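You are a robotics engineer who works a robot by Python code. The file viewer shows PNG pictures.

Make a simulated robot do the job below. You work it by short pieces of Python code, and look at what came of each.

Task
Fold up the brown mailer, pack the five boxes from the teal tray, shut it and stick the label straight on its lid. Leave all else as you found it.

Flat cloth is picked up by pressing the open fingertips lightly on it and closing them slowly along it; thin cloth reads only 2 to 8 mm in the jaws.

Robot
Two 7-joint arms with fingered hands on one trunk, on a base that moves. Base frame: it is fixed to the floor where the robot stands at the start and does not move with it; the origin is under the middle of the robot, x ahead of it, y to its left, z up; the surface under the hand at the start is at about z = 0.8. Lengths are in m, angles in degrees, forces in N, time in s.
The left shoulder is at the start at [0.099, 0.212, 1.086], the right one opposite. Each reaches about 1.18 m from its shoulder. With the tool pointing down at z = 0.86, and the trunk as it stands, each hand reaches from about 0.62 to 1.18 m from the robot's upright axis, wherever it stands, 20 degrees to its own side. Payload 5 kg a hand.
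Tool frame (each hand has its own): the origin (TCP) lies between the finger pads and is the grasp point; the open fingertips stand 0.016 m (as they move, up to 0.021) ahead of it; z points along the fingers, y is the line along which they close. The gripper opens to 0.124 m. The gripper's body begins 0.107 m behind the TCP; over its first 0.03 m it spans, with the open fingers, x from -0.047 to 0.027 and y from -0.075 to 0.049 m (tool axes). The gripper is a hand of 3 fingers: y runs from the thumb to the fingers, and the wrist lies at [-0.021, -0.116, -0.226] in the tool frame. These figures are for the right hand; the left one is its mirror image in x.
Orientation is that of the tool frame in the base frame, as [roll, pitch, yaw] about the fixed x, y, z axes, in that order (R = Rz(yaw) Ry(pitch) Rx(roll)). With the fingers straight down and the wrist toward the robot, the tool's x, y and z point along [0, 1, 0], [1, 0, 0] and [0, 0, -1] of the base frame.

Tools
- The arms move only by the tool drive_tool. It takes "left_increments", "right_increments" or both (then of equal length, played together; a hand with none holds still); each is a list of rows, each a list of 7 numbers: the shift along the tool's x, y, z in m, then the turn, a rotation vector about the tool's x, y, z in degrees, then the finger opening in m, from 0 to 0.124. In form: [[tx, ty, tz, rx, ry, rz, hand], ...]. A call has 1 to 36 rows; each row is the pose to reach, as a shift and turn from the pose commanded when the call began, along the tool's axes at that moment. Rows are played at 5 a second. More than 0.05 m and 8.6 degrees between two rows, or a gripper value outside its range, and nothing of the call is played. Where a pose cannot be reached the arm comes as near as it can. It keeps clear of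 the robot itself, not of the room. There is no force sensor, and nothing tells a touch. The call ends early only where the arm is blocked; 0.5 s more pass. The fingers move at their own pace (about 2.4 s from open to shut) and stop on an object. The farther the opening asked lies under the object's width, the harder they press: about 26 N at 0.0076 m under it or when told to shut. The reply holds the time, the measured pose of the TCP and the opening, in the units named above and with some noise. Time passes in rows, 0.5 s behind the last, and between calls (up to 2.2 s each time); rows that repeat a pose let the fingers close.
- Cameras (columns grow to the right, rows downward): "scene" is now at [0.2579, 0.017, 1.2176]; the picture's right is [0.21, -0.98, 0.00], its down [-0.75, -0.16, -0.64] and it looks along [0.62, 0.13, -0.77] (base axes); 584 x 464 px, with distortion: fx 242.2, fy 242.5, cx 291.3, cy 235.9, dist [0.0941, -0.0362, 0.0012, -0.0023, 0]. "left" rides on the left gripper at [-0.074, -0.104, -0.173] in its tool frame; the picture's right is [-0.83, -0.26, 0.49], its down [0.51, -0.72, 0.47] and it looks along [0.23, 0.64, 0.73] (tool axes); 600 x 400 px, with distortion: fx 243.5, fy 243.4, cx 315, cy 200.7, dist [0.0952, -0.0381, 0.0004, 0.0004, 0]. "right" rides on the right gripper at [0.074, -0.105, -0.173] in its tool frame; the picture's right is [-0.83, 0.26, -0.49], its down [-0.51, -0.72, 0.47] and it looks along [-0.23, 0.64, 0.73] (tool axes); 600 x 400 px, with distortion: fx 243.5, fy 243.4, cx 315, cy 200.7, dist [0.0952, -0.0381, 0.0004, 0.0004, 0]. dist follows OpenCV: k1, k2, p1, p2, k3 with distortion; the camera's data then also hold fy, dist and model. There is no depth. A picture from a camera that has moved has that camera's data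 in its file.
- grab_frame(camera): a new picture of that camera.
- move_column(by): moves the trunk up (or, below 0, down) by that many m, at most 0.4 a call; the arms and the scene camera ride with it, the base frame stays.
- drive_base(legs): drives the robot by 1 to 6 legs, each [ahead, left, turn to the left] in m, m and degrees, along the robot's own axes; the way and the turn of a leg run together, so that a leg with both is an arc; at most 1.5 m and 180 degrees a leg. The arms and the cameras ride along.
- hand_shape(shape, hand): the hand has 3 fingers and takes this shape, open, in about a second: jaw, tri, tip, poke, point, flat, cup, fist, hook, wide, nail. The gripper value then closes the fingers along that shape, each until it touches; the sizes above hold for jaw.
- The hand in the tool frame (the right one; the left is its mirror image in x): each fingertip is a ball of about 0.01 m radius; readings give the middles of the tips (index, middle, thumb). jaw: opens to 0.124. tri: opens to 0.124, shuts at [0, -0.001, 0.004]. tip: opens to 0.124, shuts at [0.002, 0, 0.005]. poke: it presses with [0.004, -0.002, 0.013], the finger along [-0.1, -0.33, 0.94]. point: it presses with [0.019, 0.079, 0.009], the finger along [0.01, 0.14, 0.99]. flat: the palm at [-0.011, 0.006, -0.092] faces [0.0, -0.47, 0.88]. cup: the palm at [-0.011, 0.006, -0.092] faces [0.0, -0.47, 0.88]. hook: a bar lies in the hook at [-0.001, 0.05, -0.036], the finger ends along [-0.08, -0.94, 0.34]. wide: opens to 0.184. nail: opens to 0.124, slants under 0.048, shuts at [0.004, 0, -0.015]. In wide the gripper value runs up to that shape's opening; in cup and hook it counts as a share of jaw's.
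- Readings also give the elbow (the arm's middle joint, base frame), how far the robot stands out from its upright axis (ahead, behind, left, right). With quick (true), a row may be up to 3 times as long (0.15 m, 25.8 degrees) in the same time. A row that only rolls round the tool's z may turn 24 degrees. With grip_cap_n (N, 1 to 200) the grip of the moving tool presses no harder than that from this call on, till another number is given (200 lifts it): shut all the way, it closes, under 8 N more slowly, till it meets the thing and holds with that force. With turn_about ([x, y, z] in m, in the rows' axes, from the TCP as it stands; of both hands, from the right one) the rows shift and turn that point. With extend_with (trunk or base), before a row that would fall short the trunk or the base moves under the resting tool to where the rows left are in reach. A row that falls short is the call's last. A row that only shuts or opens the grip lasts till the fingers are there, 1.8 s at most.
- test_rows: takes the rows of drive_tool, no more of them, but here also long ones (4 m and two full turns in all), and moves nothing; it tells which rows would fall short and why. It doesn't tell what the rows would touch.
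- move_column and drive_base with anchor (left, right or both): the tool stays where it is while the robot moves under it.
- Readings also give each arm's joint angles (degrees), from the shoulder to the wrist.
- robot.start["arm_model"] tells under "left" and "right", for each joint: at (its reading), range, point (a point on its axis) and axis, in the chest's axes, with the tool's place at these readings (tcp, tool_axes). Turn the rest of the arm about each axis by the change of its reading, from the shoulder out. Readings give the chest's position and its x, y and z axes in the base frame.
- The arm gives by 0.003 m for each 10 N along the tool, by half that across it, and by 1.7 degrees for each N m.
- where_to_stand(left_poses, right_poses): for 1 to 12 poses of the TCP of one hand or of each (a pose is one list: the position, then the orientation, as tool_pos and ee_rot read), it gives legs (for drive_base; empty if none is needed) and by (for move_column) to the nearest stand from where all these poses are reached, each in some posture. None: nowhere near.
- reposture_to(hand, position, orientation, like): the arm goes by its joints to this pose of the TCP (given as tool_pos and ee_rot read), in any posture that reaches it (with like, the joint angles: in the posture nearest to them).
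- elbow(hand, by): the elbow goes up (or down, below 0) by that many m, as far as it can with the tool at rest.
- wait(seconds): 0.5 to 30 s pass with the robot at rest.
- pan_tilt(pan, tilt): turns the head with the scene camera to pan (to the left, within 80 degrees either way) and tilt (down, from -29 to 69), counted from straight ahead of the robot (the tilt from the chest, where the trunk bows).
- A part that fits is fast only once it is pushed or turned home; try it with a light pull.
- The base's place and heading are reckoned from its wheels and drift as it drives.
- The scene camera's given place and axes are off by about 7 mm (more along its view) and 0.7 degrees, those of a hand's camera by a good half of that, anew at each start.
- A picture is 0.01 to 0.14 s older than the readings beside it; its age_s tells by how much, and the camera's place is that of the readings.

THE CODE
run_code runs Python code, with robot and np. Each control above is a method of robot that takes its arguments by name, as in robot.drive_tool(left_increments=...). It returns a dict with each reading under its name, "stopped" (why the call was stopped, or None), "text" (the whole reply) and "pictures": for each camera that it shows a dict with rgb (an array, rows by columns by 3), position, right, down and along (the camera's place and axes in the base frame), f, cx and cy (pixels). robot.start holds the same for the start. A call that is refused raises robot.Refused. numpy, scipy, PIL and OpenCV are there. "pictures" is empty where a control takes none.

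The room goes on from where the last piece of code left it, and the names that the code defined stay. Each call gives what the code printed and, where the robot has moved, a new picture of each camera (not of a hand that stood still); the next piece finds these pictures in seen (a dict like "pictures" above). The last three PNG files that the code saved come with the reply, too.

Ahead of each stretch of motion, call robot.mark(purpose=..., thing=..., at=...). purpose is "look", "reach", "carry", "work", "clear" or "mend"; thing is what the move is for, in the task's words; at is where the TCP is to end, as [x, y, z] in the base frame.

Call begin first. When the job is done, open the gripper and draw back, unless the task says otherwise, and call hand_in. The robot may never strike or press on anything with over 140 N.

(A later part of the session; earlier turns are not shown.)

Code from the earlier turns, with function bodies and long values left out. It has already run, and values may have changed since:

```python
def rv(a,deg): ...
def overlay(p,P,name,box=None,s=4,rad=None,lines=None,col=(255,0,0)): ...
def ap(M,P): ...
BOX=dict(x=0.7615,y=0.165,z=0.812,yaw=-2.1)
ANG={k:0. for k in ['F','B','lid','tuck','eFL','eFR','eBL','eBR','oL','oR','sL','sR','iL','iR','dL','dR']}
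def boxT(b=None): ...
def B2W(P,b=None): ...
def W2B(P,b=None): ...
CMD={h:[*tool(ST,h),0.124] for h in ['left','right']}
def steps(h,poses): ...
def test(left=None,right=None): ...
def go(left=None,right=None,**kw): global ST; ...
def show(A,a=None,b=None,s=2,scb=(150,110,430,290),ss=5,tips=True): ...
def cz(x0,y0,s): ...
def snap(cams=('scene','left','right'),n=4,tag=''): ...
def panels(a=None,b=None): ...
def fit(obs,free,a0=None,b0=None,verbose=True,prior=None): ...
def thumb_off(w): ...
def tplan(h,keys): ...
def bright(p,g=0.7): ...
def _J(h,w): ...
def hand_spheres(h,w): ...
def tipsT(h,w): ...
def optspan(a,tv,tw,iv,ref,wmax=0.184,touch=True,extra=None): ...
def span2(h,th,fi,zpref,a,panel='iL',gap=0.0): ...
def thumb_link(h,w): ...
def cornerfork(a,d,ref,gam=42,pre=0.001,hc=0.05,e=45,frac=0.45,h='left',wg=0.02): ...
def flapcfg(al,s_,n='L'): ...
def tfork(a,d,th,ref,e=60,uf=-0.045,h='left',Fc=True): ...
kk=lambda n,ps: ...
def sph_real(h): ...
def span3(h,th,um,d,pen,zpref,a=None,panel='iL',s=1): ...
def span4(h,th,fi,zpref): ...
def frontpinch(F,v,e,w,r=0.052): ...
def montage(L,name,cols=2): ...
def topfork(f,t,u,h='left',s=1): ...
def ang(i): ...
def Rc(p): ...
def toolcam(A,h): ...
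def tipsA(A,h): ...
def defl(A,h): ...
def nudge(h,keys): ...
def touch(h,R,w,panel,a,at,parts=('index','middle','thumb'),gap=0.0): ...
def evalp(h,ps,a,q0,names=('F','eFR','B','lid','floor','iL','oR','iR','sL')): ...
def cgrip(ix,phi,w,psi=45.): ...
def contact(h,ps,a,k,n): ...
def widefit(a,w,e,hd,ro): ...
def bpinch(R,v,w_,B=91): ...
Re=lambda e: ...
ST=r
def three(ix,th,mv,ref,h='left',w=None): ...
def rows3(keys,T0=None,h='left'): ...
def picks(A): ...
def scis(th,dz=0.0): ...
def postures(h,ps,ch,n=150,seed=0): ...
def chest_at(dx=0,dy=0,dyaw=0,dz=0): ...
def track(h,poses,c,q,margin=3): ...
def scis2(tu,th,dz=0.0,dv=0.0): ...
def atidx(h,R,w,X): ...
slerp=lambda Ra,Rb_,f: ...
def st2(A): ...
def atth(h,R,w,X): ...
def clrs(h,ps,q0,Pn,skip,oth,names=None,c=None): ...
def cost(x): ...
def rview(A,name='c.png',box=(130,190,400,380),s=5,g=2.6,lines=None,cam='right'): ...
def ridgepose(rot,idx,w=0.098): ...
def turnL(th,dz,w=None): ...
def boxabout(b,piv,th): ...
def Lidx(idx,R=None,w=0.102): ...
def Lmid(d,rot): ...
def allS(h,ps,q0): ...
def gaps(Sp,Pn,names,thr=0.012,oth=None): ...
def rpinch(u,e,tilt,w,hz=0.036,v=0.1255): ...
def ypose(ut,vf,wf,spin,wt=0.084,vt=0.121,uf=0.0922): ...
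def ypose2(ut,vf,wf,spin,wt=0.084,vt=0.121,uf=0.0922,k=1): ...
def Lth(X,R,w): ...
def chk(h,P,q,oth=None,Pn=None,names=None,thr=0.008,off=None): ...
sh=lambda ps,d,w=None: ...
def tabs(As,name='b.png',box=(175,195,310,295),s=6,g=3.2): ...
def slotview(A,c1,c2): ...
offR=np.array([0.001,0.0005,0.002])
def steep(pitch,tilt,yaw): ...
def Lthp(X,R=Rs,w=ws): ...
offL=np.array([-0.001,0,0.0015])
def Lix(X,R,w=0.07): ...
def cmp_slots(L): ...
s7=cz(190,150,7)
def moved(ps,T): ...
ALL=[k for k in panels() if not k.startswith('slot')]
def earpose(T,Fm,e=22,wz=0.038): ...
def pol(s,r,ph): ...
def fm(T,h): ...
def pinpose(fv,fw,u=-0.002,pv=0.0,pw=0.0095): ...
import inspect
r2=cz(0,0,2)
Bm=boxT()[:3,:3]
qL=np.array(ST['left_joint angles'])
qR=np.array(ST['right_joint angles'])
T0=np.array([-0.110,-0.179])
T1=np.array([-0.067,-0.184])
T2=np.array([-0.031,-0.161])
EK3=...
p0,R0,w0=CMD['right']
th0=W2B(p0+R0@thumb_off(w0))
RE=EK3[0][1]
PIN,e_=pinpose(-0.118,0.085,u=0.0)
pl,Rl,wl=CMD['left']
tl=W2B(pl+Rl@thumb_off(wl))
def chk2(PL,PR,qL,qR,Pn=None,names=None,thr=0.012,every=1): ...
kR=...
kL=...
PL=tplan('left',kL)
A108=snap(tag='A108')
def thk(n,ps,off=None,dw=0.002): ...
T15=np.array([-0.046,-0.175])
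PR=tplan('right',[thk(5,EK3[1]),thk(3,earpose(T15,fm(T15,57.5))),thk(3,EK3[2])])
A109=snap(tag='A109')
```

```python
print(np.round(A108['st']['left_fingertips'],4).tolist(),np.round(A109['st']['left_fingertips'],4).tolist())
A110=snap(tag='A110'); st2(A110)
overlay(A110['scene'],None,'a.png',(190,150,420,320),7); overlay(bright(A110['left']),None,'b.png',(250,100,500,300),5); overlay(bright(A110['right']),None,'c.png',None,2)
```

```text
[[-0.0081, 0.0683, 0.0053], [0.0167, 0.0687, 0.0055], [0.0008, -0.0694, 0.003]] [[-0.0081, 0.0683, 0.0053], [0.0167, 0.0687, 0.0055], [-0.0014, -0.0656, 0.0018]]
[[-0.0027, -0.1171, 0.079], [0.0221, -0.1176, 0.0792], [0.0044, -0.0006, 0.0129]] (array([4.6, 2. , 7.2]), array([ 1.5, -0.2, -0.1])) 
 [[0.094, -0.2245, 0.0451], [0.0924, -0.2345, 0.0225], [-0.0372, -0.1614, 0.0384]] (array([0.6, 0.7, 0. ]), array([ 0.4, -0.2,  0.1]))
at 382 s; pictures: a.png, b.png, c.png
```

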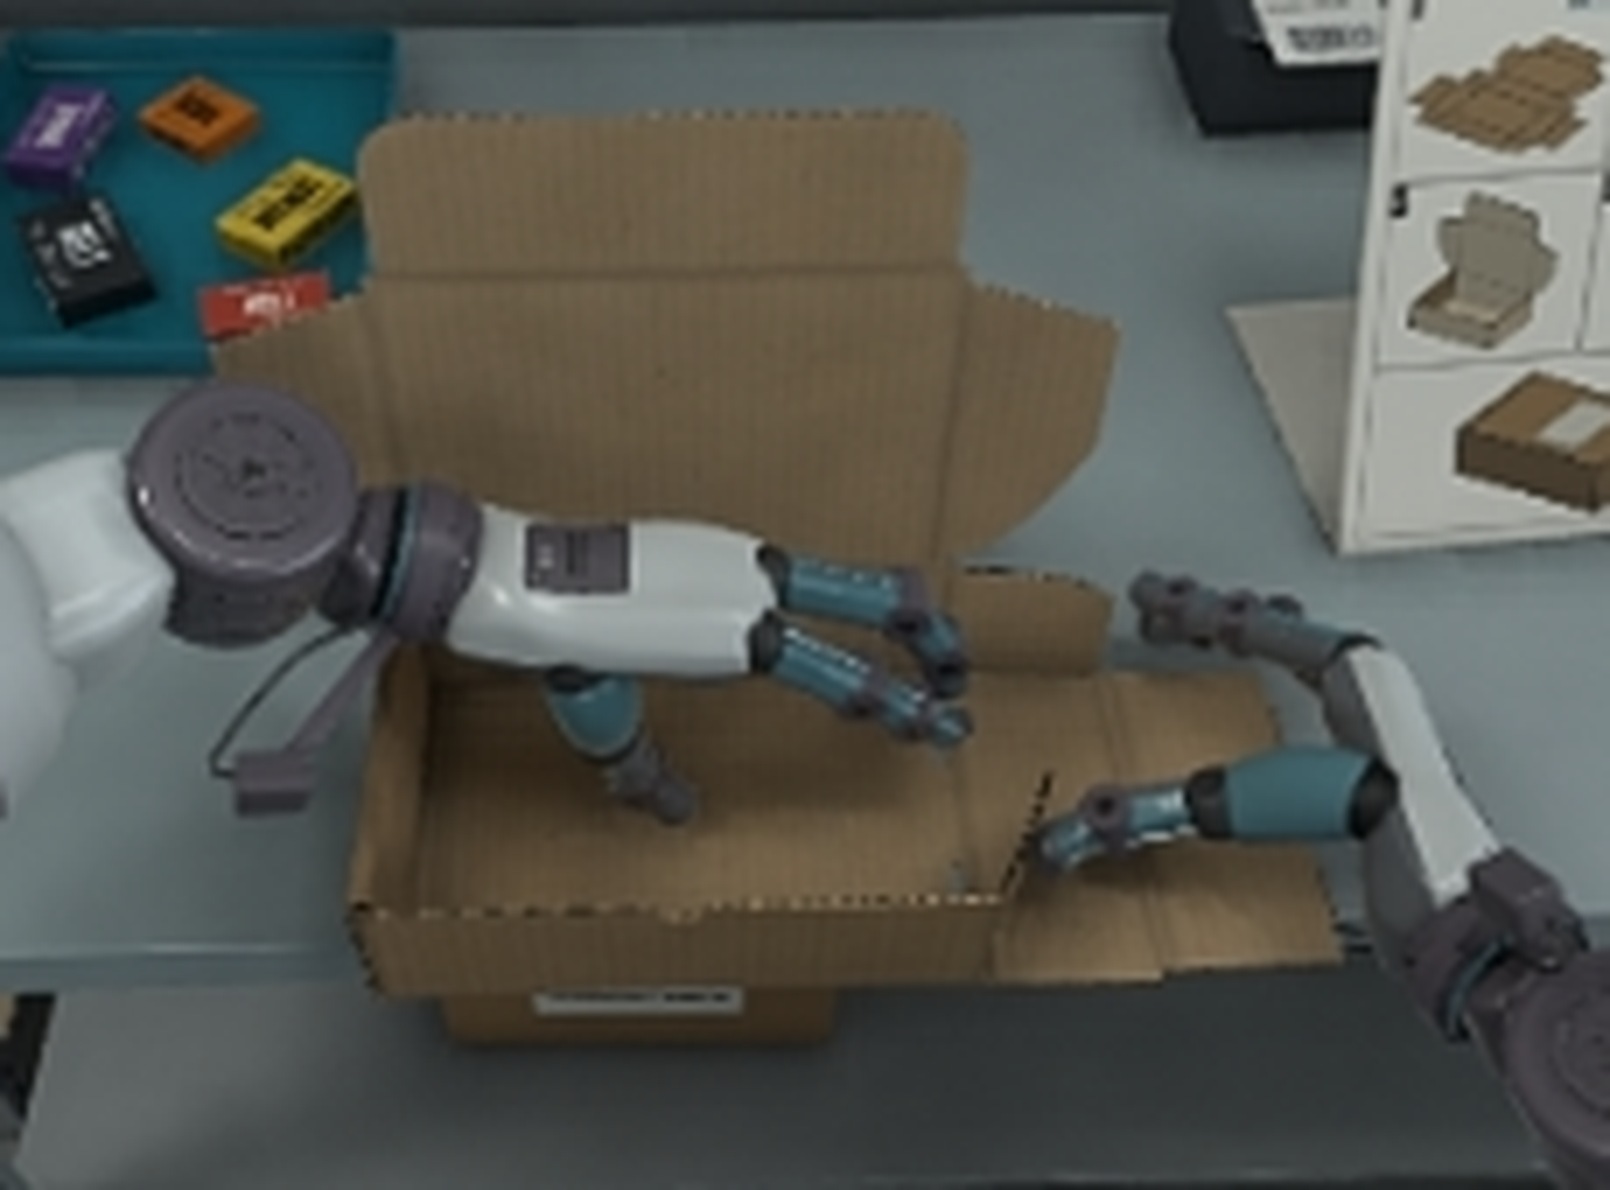

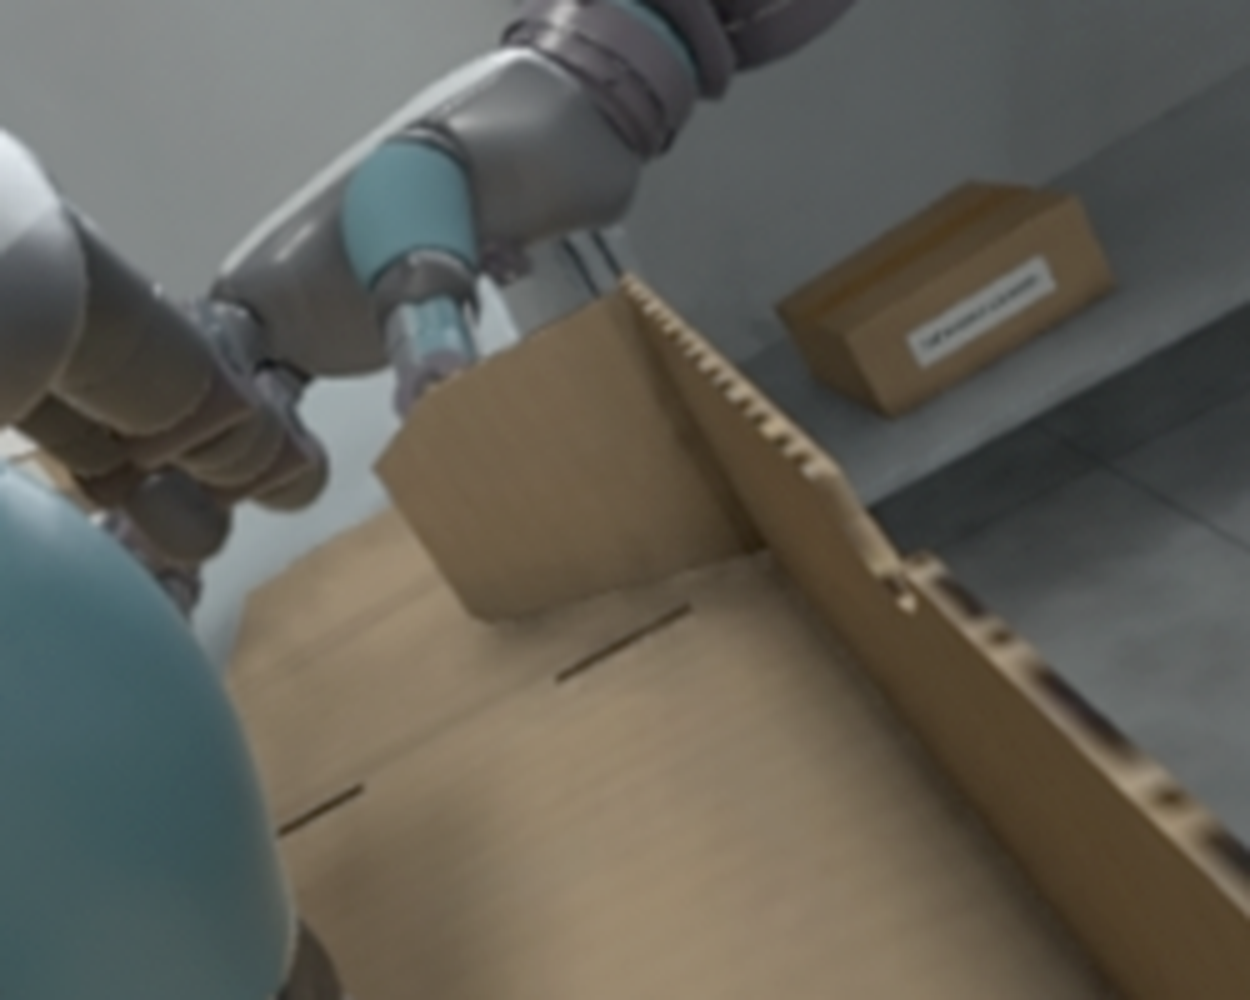

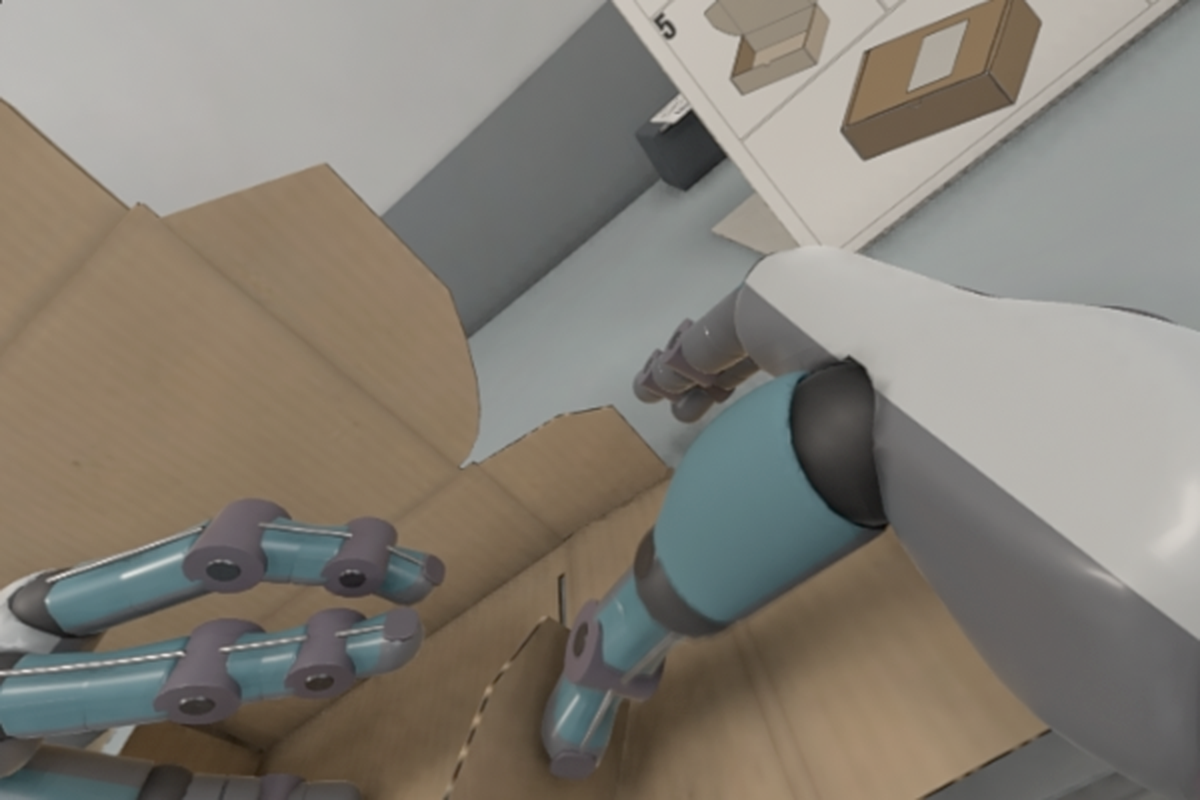

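```python
S=A110['scene']; Lc=A110['left']; Rr=A110['right']; l5=cz(250,100,5)
obs=[(S,'lid',(0.315,0.113),s7(370,279)),(S,'lid',(0.315,-0.113),s7(961,265)),(S,'dR',(0.286,-0.181),s7(1120,327)),(S,'iR',(-0.0757,-0.2793),s7(1342,960)),(S,'F',(-0.1548,-0.1262),s7(1002,900)),(S,'F',(-0.0818,0.1262),s7(382,997)),(S,'oR',(-0.083,-0.202),s7(1163,980)),
(Lc,'floor',(-0.06,-0.1225),l5(690,607)),(Lc,'floor',(-0.0265,-0.1225),l5(557,681)),(Lc,'floor',(0.0265,-0.1225),l5(363,789)),(Lc,'F',(-0.1548,-0.1262),l5(625,283)),(Lc,'eFR',(-0.137,-0.2025),l5(374,467)),(Lc,'eFR',(-0.089,-0.2025),l5(470,610)),
(Rr,'floor',(0.06,-0.1225),r2(561,574)),(Rr,'dR',(0.286,-0.181),r2(326,164)),(Rr,'lid',(0.315,-0.118),r2(140,203)),(Rr,'eBR',(0.137,-0.2025),r2(612,405)),(Rr,'eFR',(-0.137,-0.2025),r2(546,617)),(Rr,'B',(0.1548,-0.1262),r2(474,463))]
a,b=fit(obs,['x','y','yaw','B','F','dR','lid','eFR','eBR'],a0={'eFR':64})
print(W2B(ap(panels(a,b)['eFR'][0],[[-0.137,-0.2025,0],[-0.089,-0.2025,0]]),b))
```

```text
{'x': (np.float64(0.6986), np.float64(1.0)), 'y': (np.float64(0.1713), np.float64(0.6)), 'yaw': (np.float64(0.9244), np.float64(0.4)), 'B': (np.float64(85.9), np.float64(1.6)), 'F': (np.float64(88.7), np.float64(0.7)), 'dR': (np.float64(-2.2), np.float64(1.7)), 'lid': (np.float64(-1.8), np.float64(2.2)), 'eFR': (np.float64(63.4), np.float64(1.0)), 'eBR': (np.float64(2.8), np.float64(1.9))}
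res [0.8 0.4 0.7 0.2 1.2 1.2 0.5 0.9 0.8 0.6 0.9 1.4 1.6 1.2 0.2 0.9 0.5 2.3 0.1]
[[-0.0143 -0.1591  0.0554]
 [-0.0132 -0.1591  0.0074]]
at 382 s; pictures: none, as the robot has not moved
```

```python
def setbox(a,b):
    global Bm
    BOX.update(x=float(b['x']),y=float(b['y']),yaw=float(b['yaw'])); Bm=boxT()[:3,:3]; ANG.update({k:float(v) for k,v in a.items()})
setbox(a,b); ANG.update(B=84.5,lid=0,dR=0,eBR=1)
T2=np.array([-0.032,-0.157])
E3=[earpose(T2,fm(T2,68.5)),earpose(T2,fm(T2,79)),earpose((-0.034,-0.150),(0.072,-0.179)),earpose((-0.037,-0.138),(0.048,-0.157)),earpose((-0.043,-0.126),(0.045,-0.130))]
PR=tplan('right',[thk(3,E3[0]),thk(3,E3[1]),thk(5,E3[2]),thk(4,E3[3]),thk(4,E3[4])]); print(steps('right',PR))
for ps in PR[::2]: print(W2B(tipsT('right',ps[2])@ps[1].T+ps[0]+offR).round(3).tolist(),round(ps[2],3))
robot.mark(purpose='work',thing='fold the right ears of the brown mailer inward',at=PR[-1][0].tolist())
go(right=PR)
A111=snap(tag='A111',n=2); st2(A111); show(A111,{'eFR':105,'eBR':105},scb=(170,140,420,320))
```

```text
(np.float64(0.006047703555614089), np.float64(4.366730801552851))
[[0.096, -0.217, 0.047], [0.092, -0.225, 0.024], [-0.034, -0.156, 0.04]] 0.124
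[[0.104, -0.204, 0.047], [0.1, -0.213, 0.024], [-0.032, -0.157, 0.04]] 0.124
[[0.109, -0.184, 0.047], [0.107, -0.192, 0.024], [-0.032, -0.157, 0.04]] 0.124
[[0.107, -0.179, 0.047], [0.105, -0.188, 0.024], [-0.032, -0.157, 0.04]] 0.121
[[0.091, -0.179, 0.047], [0.088, -0.188, 0.024], [-0.033, -0.154, 0.04]] 0.106
[[0.073, -0.175, 0.047], [0.07, -0.183, 0.025], [-0.034, -0.15, 0.04]] 0.09
[[0.058, -0.164, 0.048], [0.055, -0.173, 0.025], [-0.035, -0.145, 0.04]] 0.075
[[0.048, -0.153, 0.048], [0.046, -0.162, 0.025], [-0.037, -0.138, 0.04]] 0.067
[[0.047, -0.141, 0.048], [0.045, -0.15, 0.025], [-0.04, -0.132, 0.04]] 0.067
[[0.045, -0.126, 0.048], [0.044, -0.135, 0.025], [-0.043, -0.126, 0.04]] 0.068
left pos [0.6987 0.1211 0.8523] err mm [2.3 2.9 8.5] rot err [ 1.5 -0.1 -0.1] w 0.1085 jaw q [ 67.  42. -72.  99. 121. -37. -73.] elb [0.44 0.67 1.06]
right pos [0.7017 0.0404 0.8426] err mm [1.2 1.3 0.4] rot err [ 0.7  0.  -0.1] w 0.0576 jaw q [ 62.  63. -84. 108.  72.  11.  61.] elb [ 0.32 -0.46  1.13]
t 386.3 stopped None
["right joints allow a turn about the tool's z of: [0.0, -360.0]"]
[[-0.0072, -0.1124, 0.0791], [0.0176, -0.1131, 0.0792], [0.0007, 0.004, 0.0129]] (array([4.6, 1.8, 7.2]), array([ 1.5, -0.2, -0.1])) 
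 [[0.043, -0.1271, 0.0462], [0.0412, -0.1361, 0.0245], [-0.0327, -0.1278, 0.0391]] (array([ 1.8, -0.1,  0.5]), array([ 0.5,  0. , -0.1]))
at 387 s; pictures: scene, right, a.png, b.png, c.png
```

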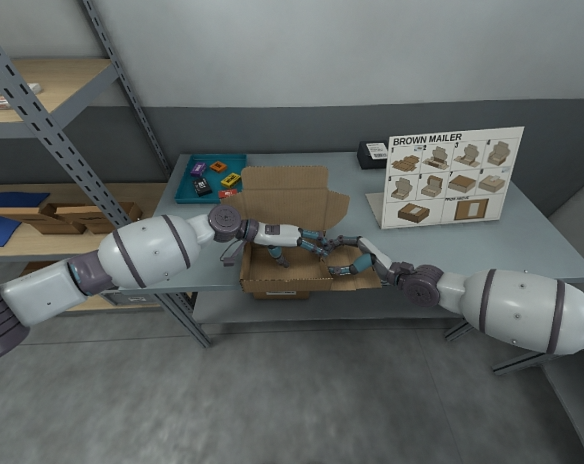

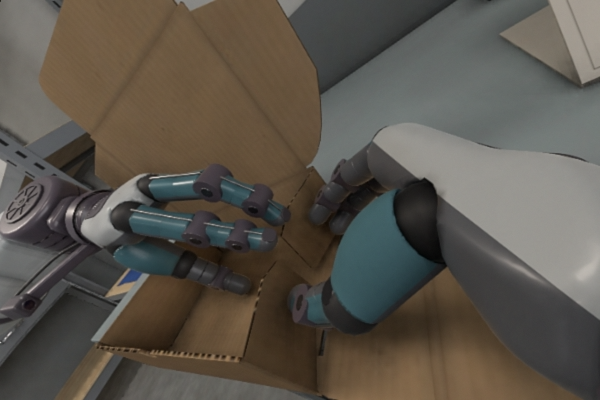

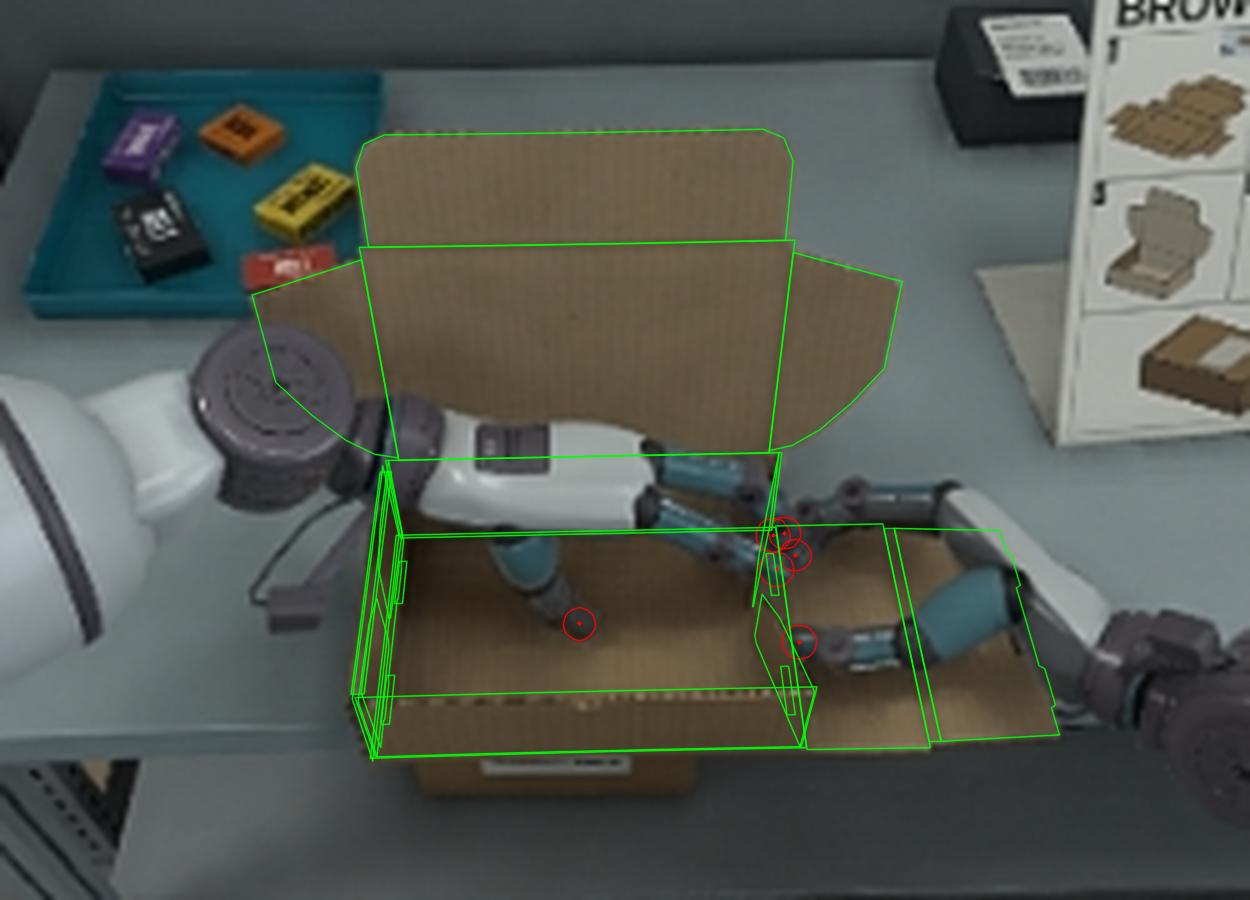

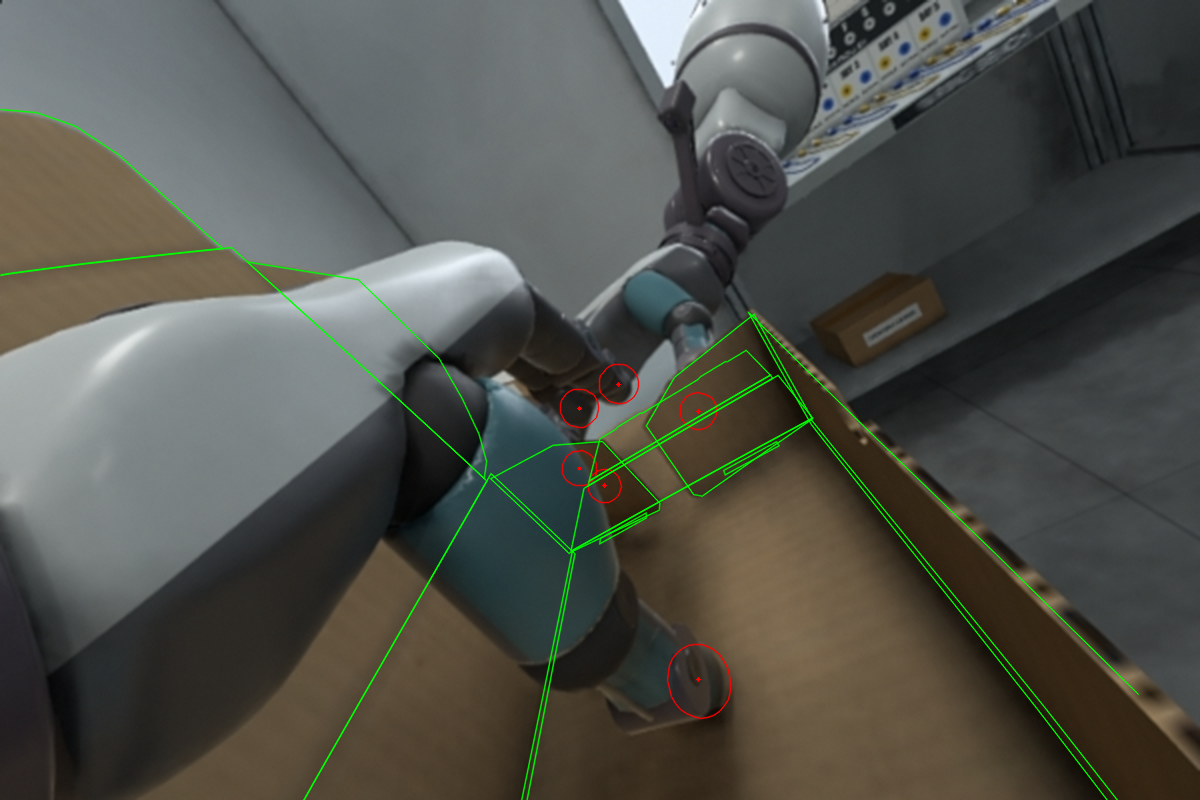

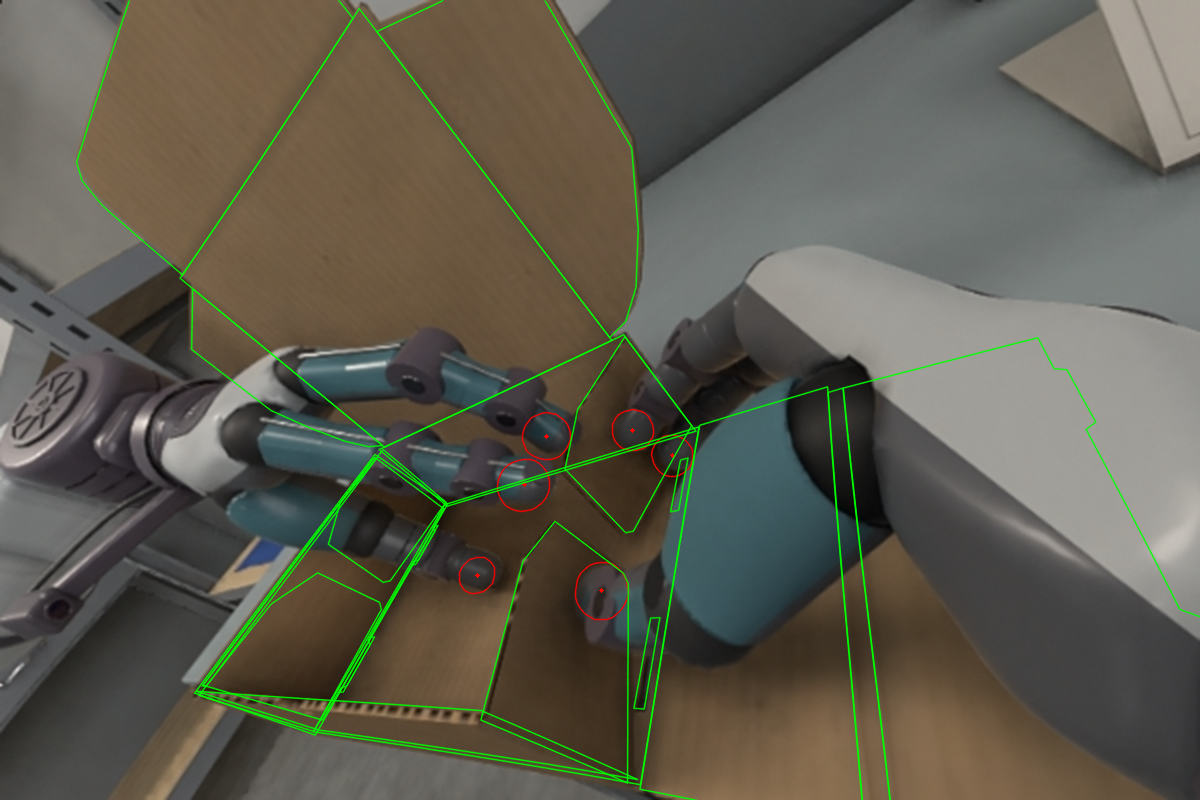

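```python
BOX.update(x=0.6972,y=0.1715,yaw=0.7); Bm=boxT()[:3,:3]; ANG.update(eFR=105,eBR=105)
pl,Rl,wl=CMD['left']; tL=pl+Rl@thumb_off(wl); print(W2B(tL),W2B(tipsA(A111,'left')).round(4).tolist())
Rn=Bm@rv([0,0,1],-1.5)@rv([1,0,0],17)@Bm.T@Rl
PL=tplan('left',[(8,tL+Bm@np.array([0,-0.002,-0.0015]),Rn,wl)])
qL=np.array(ST['left_joint angles']); qR=np.array(ST['right_joint angles'])
chk2(PL,None,qL,qR,every=2,thr=0.012)
robot.mark(purpose='work',thing='hold the right ears of the brown mailer in',at=PL[-1][0].tolist())
go(left=PL)
A112=snap(tag='A112',n=2); st2(A112); show(A112,scb=(170,140,420,320))
```

```text
[-0.0013  0.0045  0.0015] [[-0.0054, -0.1127, 0.0791], [0.0194, -0.1133, 0.0792], [0.0021, 0.0037, 0.0129]]
0 L [ 66  42 -72  98 121 -37 -74] 0.0 {'in-eFR': 5, 'mi-eBR': 4, 'th-floor': -8, 'th-table': -5} R [ 61  63 -83 108  73  10  60] 0.0 {'in-eBR': -1, 'mi-eBR': 7, 'th-eFR': -1}
2 L [ 70  42 -77  99 116 -36 -68] 0.0 {'in-eFR': 3, 'mi-eBR': 5, 'th-floor': -8, 'th-table': -5} R [ 61  63 -83 108  73  10  60] 0.0 {'in-eBR': -1, 'mi-eBR': 7, 'th-eFR': -1}
4 L [ 75  41 -81 100 110 -36 -60] 0.0 {'in-eFR': 2, 'mi-eBR': 10, 'th-floor': -8, 'wr-dL': 11, 'in*th': 10, 'th-table': -6} R [ 61  63 -83 108  73  10  60] 0.0 {'in-eBR': -1, 'mi-eBR': 7, 'th-eFR': -1}
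6 L [ 78  40 -85 100 104 -37 -53] 0.0 {'in-eFR': 0, 'th-floor': -9, 'wr-lid': 11, 'wr-dL': 9, 'in*th': 7, 'th-table': -6} R [ 61  63 -83 108  73  10  60] 0.0 {'in-eBR': -1, 'mi-eBR': 7, 'th-eFR': -1}
7 L [ 79  39 -86 100 103 -37 -51] 0.0 {'in-eFR': -1, 'th-floor': -9, 'wr-lid': 9, 'wr-dL': 9, 'in*th': 7, 'th-table': -6} R [ 61  63 -83 108  73  10  60] 0.0 {'in-eBR': -1, 'mi-eBR': 7, 'th-eFR': -1}
left pos [0.6978 0.1083 0.8337] err mm [ 3.   1.2 10.1] rot err [ 1.6 -0.3  0.1] w 0.1093 jaw q [ 82.  39. -88. 100. 102. -37. -49.] elb [0.5  0.64 1.12]
right pos [0.7016 0.04   0.843 ] err mm [1.1 0.9 0.8] rot err [ 0.6  0.1 -0. ] w 0.0641 jaw q [ 62.  63. -84. 108.  72.  11.  61.] elb [ 0.32 -0.46  1.13]
t 388.9 stopped None
["left joints allow a turn about the tool's z of: [150.0, -10.0]"]
[[-0.0099, -0.1308, 0.0421], [0.0148, -0.132, 0.0421], [0.0012, 0.0001, 0.0126]] (array([3.4, 0.8, 9.7]), array([ 1.5, -0.3, -0. ])) 
 [[0.0458, -0.1275, 0.0456], [0.0452, -0.1366, 0.0242], [-0.0385, -0.1287, 0.0381]] (array([ 1.7, -0.5,  0.6]), array([ 0.6,  0. , -0.1]))
at 390 s; pictures: scene, right, left, a.png, b.png, c.png
```

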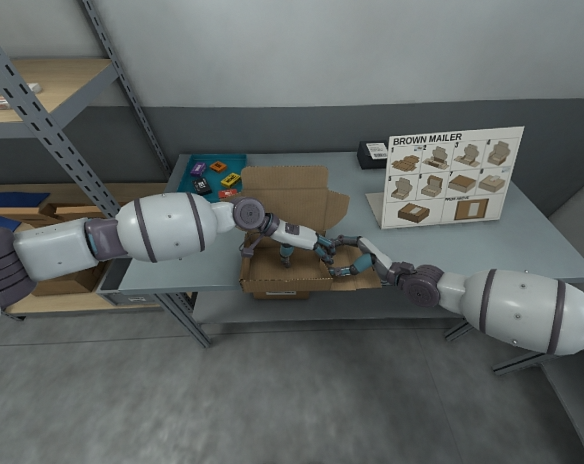

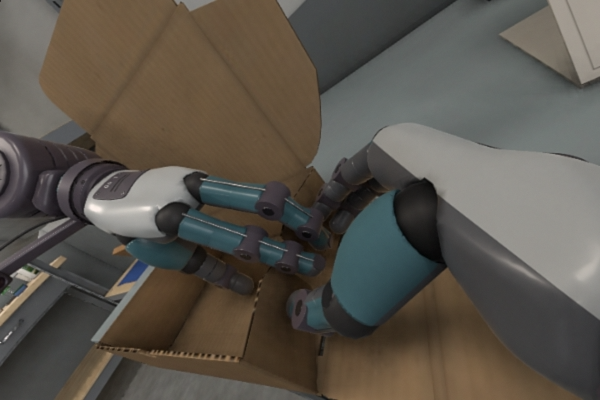

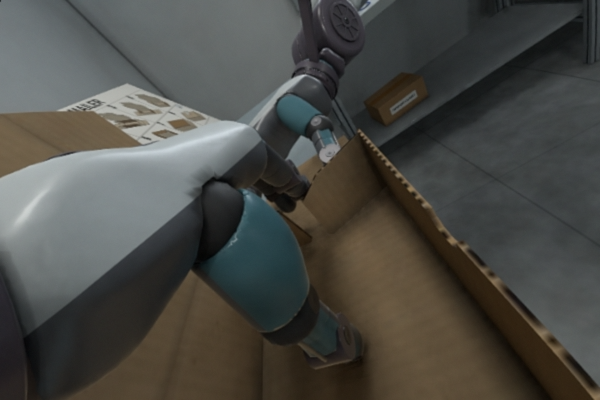

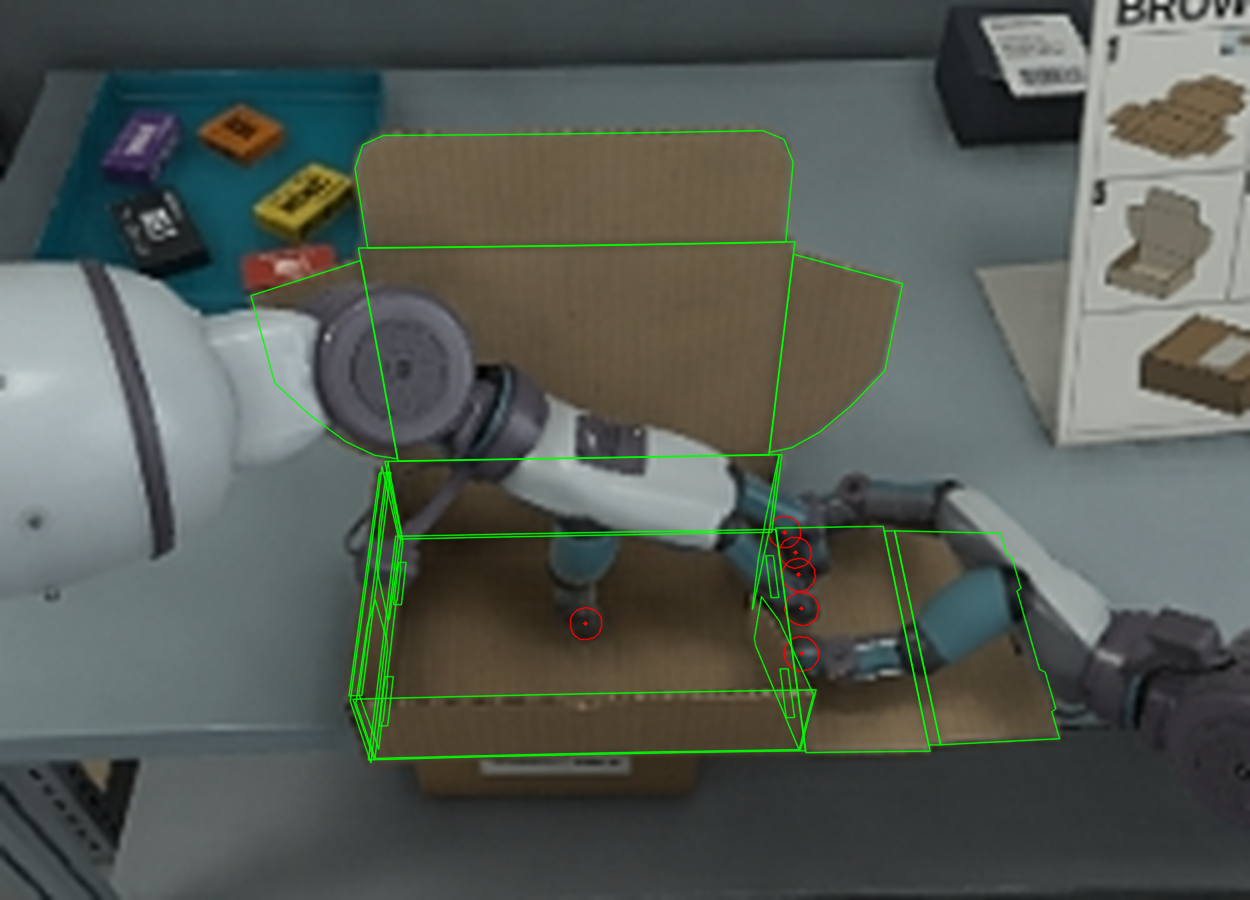

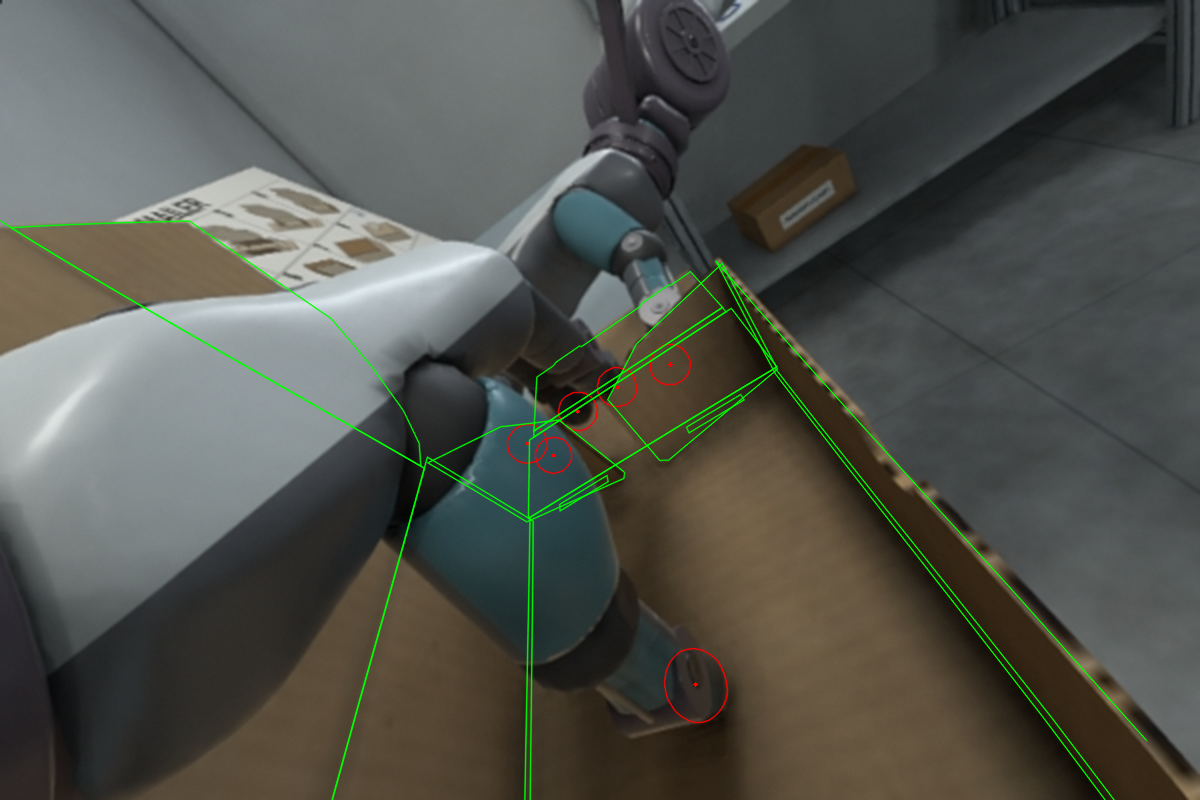

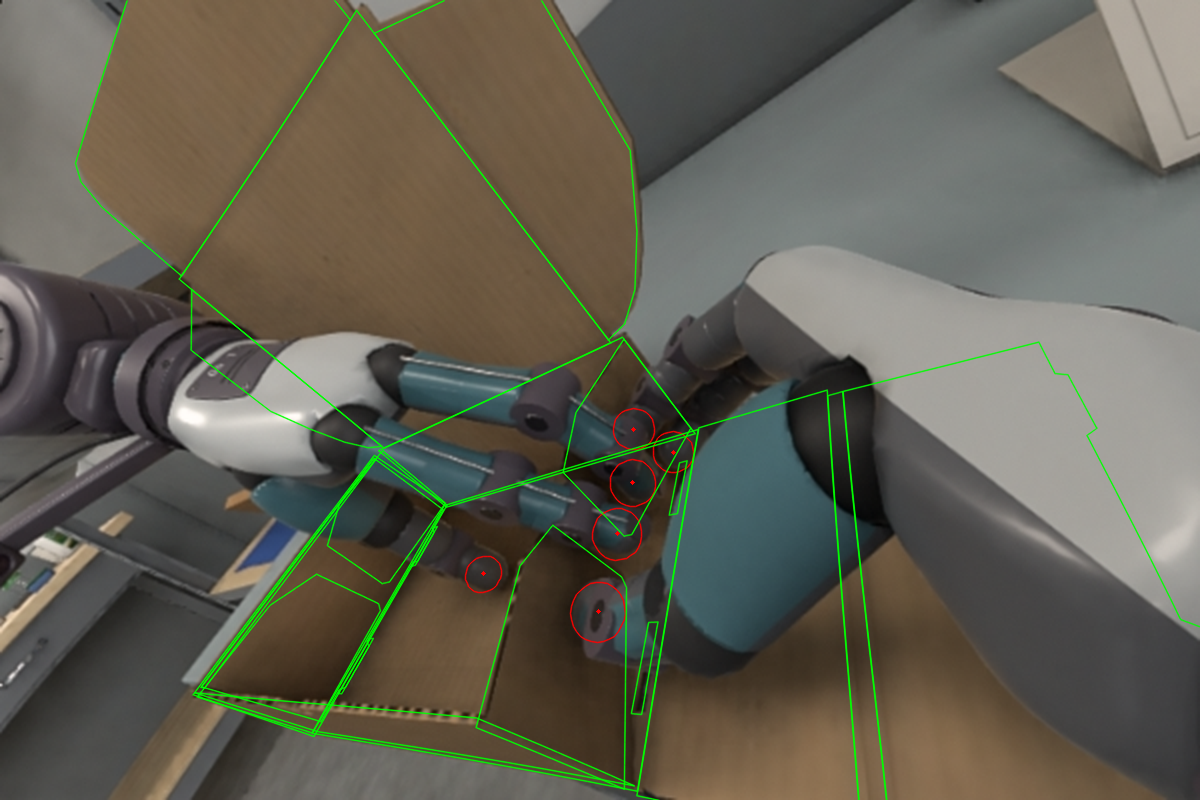

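```python
import types
fs=[k for k,v in globals().items() if isinstance(v,types.FunctionType) and not k.startswith('__')]
print(fs)
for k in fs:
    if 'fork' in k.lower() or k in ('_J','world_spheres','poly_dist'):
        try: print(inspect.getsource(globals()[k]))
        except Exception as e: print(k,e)
for w in (0,0.04,0.07): print(w,{k:np.round(v,3).tolist() for k,v in _J('right',w).items()})
```

```text
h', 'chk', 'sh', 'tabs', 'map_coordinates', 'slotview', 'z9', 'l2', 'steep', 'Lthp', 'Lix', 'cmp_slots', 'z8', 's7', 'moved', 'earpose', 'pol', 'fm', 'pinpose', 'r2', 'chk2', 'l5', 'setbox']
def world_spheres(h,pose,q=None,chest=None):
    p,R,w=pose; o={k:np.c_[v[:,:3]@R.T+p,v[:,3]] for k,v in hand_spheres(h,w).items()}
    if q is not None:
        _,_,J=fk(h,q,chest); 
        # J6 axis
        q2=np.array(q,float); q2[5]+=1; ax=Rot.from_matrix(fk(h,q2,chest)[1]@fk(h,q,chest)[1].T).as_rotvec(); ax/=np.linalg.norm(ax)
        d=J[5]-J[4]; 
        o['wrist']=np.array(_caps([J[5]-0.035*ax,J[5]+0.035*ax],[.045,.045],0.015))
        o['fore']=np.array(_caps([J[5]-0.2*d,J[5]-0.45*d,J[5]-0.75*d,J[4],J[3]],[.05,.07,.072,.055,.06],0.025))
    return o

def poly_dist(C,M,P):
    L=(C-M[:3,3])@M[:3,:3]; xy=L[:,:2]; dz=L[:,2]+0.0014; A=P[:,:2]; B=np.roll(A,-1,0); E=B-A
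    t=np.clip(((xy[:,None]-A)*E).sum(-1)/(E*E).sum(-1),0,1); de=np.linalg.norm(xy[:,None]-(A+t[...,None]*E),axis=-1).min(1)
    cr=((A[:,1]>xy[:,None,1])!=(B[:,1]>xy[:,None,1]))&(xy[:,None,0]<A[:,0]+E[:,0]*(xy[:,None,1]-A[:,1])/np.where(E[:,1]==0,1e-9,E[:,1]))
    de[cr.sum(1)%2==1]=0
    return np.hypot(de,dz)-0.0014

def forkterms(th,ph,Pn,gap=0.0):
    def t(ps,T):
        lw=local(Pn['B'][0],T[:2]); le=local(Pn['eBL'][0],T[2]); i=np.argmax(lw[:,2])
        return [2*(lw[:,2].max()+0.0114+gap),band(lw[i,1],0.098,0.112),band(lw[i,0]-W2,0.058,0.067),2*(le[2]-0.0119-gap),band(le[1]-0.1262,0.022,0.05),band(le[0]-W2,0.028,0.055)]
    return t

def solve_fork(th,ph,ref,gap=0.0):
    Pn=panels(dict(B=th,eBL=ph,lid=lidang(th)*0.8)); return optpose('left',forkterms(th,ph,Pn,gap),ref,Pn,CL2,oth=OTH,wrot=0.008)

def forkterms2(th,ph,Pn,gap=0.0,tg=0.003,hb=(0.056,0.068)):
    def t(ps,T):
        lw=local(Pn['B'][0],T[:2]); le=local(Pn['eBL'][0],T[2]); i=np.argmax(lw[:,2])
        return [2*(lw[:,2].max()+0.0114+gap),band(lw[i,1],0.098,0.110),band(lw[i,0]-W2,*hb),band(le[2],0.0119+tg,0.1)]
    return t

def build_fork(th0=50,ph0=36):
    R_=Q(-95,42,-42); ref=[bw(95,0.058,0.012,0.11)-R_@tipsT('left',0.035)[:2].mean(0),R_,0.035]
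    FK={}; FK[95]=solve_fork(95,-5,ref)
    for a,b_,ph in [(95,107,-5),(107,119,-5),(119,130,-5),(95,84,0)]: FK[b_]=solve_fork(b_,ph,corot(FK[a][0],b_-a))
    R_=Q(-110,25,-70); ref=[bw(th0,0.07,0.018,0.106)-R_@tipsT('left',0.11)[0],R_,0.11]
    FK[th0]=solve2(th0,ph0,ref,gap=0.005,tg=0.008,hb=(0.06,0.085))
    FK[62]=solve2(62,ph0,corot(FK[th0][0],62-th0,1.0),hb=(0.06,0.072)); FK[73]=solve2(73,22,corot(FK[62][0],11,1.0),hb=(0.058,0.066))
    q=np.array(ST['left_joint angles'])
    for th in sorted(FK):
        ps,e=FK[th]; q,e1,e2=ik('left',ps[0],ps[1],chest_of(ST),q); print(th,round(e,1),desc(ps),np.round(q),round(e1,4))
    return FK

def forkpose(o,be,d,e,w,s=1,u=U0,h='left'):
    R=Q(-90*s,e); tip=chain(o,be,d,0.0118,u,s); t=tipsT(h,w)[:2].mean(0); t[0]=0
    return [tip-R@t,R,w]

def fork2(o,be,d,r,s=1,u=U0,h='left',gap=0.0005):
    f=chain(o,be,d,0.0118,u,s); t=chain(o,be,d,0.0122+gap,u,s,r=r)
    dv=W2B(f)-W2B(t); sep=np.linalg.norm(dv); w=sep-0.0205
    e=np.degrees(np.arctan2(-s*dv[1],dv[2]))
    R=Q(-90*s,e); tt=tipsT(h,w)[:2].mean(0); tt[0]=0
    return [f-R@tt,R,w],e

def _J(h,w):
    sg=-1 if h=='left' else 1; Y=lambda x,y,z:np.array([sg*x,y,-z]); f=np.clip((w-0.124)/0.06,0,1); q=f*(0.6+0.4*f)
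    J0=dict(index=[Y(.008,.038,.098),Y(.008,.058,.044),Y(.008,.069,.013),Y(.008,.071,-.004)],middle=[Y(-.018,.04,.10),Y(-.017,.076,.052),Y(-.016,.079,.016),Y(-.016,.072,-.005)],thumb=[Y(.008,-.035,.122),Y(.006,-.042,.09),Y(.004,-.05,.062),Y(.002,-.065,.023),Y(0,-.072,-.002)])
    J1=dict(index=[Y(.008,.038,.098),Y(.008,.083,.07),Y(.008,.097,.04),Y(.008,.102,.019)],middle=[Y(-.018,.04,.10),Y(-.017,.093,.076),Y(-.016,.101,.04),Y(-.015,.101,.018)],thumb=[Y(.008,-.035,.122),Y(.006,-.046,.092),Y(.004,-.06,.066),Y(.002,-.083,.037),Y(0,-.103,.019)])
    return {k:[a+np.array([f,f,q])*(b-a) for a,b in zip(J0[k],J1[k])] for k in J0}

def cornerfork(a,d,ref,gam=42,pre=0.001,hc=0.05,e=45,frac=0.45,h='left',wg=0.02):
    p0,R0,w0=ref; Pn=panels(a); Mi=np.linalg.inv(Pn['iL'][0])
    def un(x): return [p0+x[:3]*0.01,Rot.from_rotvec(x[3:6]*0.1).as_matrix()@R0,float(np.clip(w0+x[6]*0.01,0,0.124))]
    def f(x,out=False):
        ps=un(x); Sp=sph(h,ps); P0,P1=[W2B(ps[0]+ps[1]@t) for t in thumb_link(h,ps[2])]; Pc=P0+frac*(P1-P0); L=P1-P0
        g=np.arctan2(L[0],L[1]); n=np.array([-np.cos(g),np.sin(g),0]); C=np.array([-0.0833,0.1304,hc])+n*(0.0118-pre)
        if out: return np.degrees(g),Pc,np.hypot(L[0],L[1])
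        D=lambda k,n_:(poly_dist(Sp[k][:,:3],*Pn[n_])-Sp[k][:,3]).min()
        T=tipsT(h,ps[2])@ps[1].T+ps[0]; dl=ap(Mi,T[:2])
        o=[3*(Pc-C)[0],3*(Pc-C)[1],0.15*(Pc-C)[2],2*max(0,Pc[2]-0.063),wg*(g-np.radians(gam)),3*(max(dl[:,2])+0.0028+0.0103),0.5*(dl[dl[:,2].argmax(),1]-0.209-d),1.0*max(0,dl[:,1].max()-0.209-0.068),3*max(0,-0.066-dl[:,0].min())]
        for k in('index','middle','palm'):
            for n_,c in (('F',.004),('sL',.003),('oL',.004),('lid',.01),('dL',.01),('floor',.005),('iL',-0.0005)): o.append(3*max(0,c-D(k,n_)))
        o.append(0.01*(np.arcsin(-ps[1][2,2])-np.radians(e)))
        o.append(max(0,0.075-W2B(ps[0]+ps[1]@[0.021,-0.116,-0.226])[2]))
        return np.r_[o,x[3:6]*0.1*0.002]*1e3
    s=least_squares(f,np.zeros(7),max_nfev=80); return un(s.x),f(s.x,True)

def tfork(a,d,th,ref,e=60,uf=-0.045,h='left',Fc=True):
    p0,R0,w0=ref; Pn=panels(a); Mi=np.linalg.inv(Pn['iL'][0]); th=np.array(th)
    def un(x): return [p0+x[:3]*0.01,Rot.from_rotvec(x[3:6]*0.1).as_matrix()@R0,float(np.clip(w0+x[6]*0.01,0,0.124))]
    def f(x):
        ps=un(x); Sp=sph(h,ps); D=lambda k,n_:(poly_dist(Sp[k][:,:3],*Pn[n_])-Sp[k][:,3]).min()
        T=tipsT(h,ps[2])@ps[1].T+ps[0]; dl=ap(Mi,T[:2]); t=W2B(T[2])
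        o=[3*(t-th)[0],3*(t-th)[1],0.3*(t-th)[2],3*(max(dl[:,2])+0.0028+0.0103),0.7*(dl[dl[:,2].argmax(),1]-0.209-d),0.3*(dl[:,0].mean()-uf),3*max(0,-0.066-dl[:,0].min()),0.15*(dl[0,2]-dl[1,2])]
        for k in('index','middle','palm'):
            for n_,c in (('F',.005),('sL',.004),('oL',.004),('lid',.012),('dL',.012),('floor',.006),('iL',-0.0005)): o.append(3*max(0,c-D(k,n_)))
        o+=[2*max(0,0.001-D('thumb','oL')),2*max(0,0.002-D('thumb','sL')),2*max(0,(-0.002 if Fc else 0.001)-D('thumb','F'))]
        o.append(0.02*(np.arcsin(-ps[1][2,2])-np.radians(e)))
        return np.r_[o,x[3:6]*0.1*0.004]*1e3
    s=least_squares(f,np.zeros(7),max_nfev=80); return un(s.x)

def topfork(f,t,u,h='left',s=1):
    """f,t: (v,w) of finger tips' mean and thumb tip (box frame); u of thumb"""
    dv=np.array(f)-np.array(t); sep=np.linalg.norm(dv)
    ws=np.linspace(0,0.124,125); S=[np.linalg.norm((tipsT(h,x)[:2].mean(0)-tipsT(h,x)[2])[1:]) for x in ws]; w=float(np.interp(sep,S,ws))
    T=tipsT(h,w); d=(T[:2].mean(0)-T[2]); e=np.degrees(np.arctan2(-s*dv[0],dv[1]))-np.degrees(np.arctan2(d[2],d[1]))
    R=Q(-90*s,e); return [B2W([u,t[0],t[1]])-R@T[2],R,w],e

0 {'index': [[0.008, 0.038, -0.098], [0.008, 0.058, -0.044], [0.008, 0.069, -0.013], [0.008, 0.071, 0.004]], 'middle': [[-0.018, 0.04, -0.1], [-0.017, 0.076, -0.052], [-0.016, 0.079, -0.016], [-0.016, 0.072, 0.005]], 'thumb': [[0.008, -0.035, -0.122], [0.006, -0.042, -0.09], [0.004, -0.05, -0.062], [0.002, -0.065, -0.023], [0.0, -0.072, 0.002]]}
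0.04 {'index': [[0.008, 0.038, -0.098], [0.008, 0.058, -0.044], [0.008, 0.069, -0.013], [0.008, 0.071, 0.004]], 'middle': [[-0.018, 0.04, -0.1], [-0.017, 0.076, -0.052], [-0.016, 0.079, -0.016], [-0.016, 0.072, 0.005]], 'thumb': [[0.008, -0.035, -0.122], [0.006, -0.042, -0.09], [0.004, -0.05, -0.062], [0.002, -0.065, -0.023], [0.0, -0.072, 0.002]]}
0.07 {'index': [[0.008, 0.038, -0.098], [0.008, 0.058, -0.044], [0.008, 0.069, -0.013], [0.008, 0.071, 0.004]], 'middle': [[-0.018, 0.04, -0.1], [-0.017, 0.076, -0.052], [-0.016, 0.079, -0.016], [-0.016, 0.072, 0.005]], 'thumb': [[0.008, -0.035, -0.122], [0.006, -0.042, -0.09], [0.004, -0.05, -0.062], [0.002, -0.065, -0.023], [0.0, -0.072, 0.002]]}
at 390 s; pictures: none, as the robot has not moved
```

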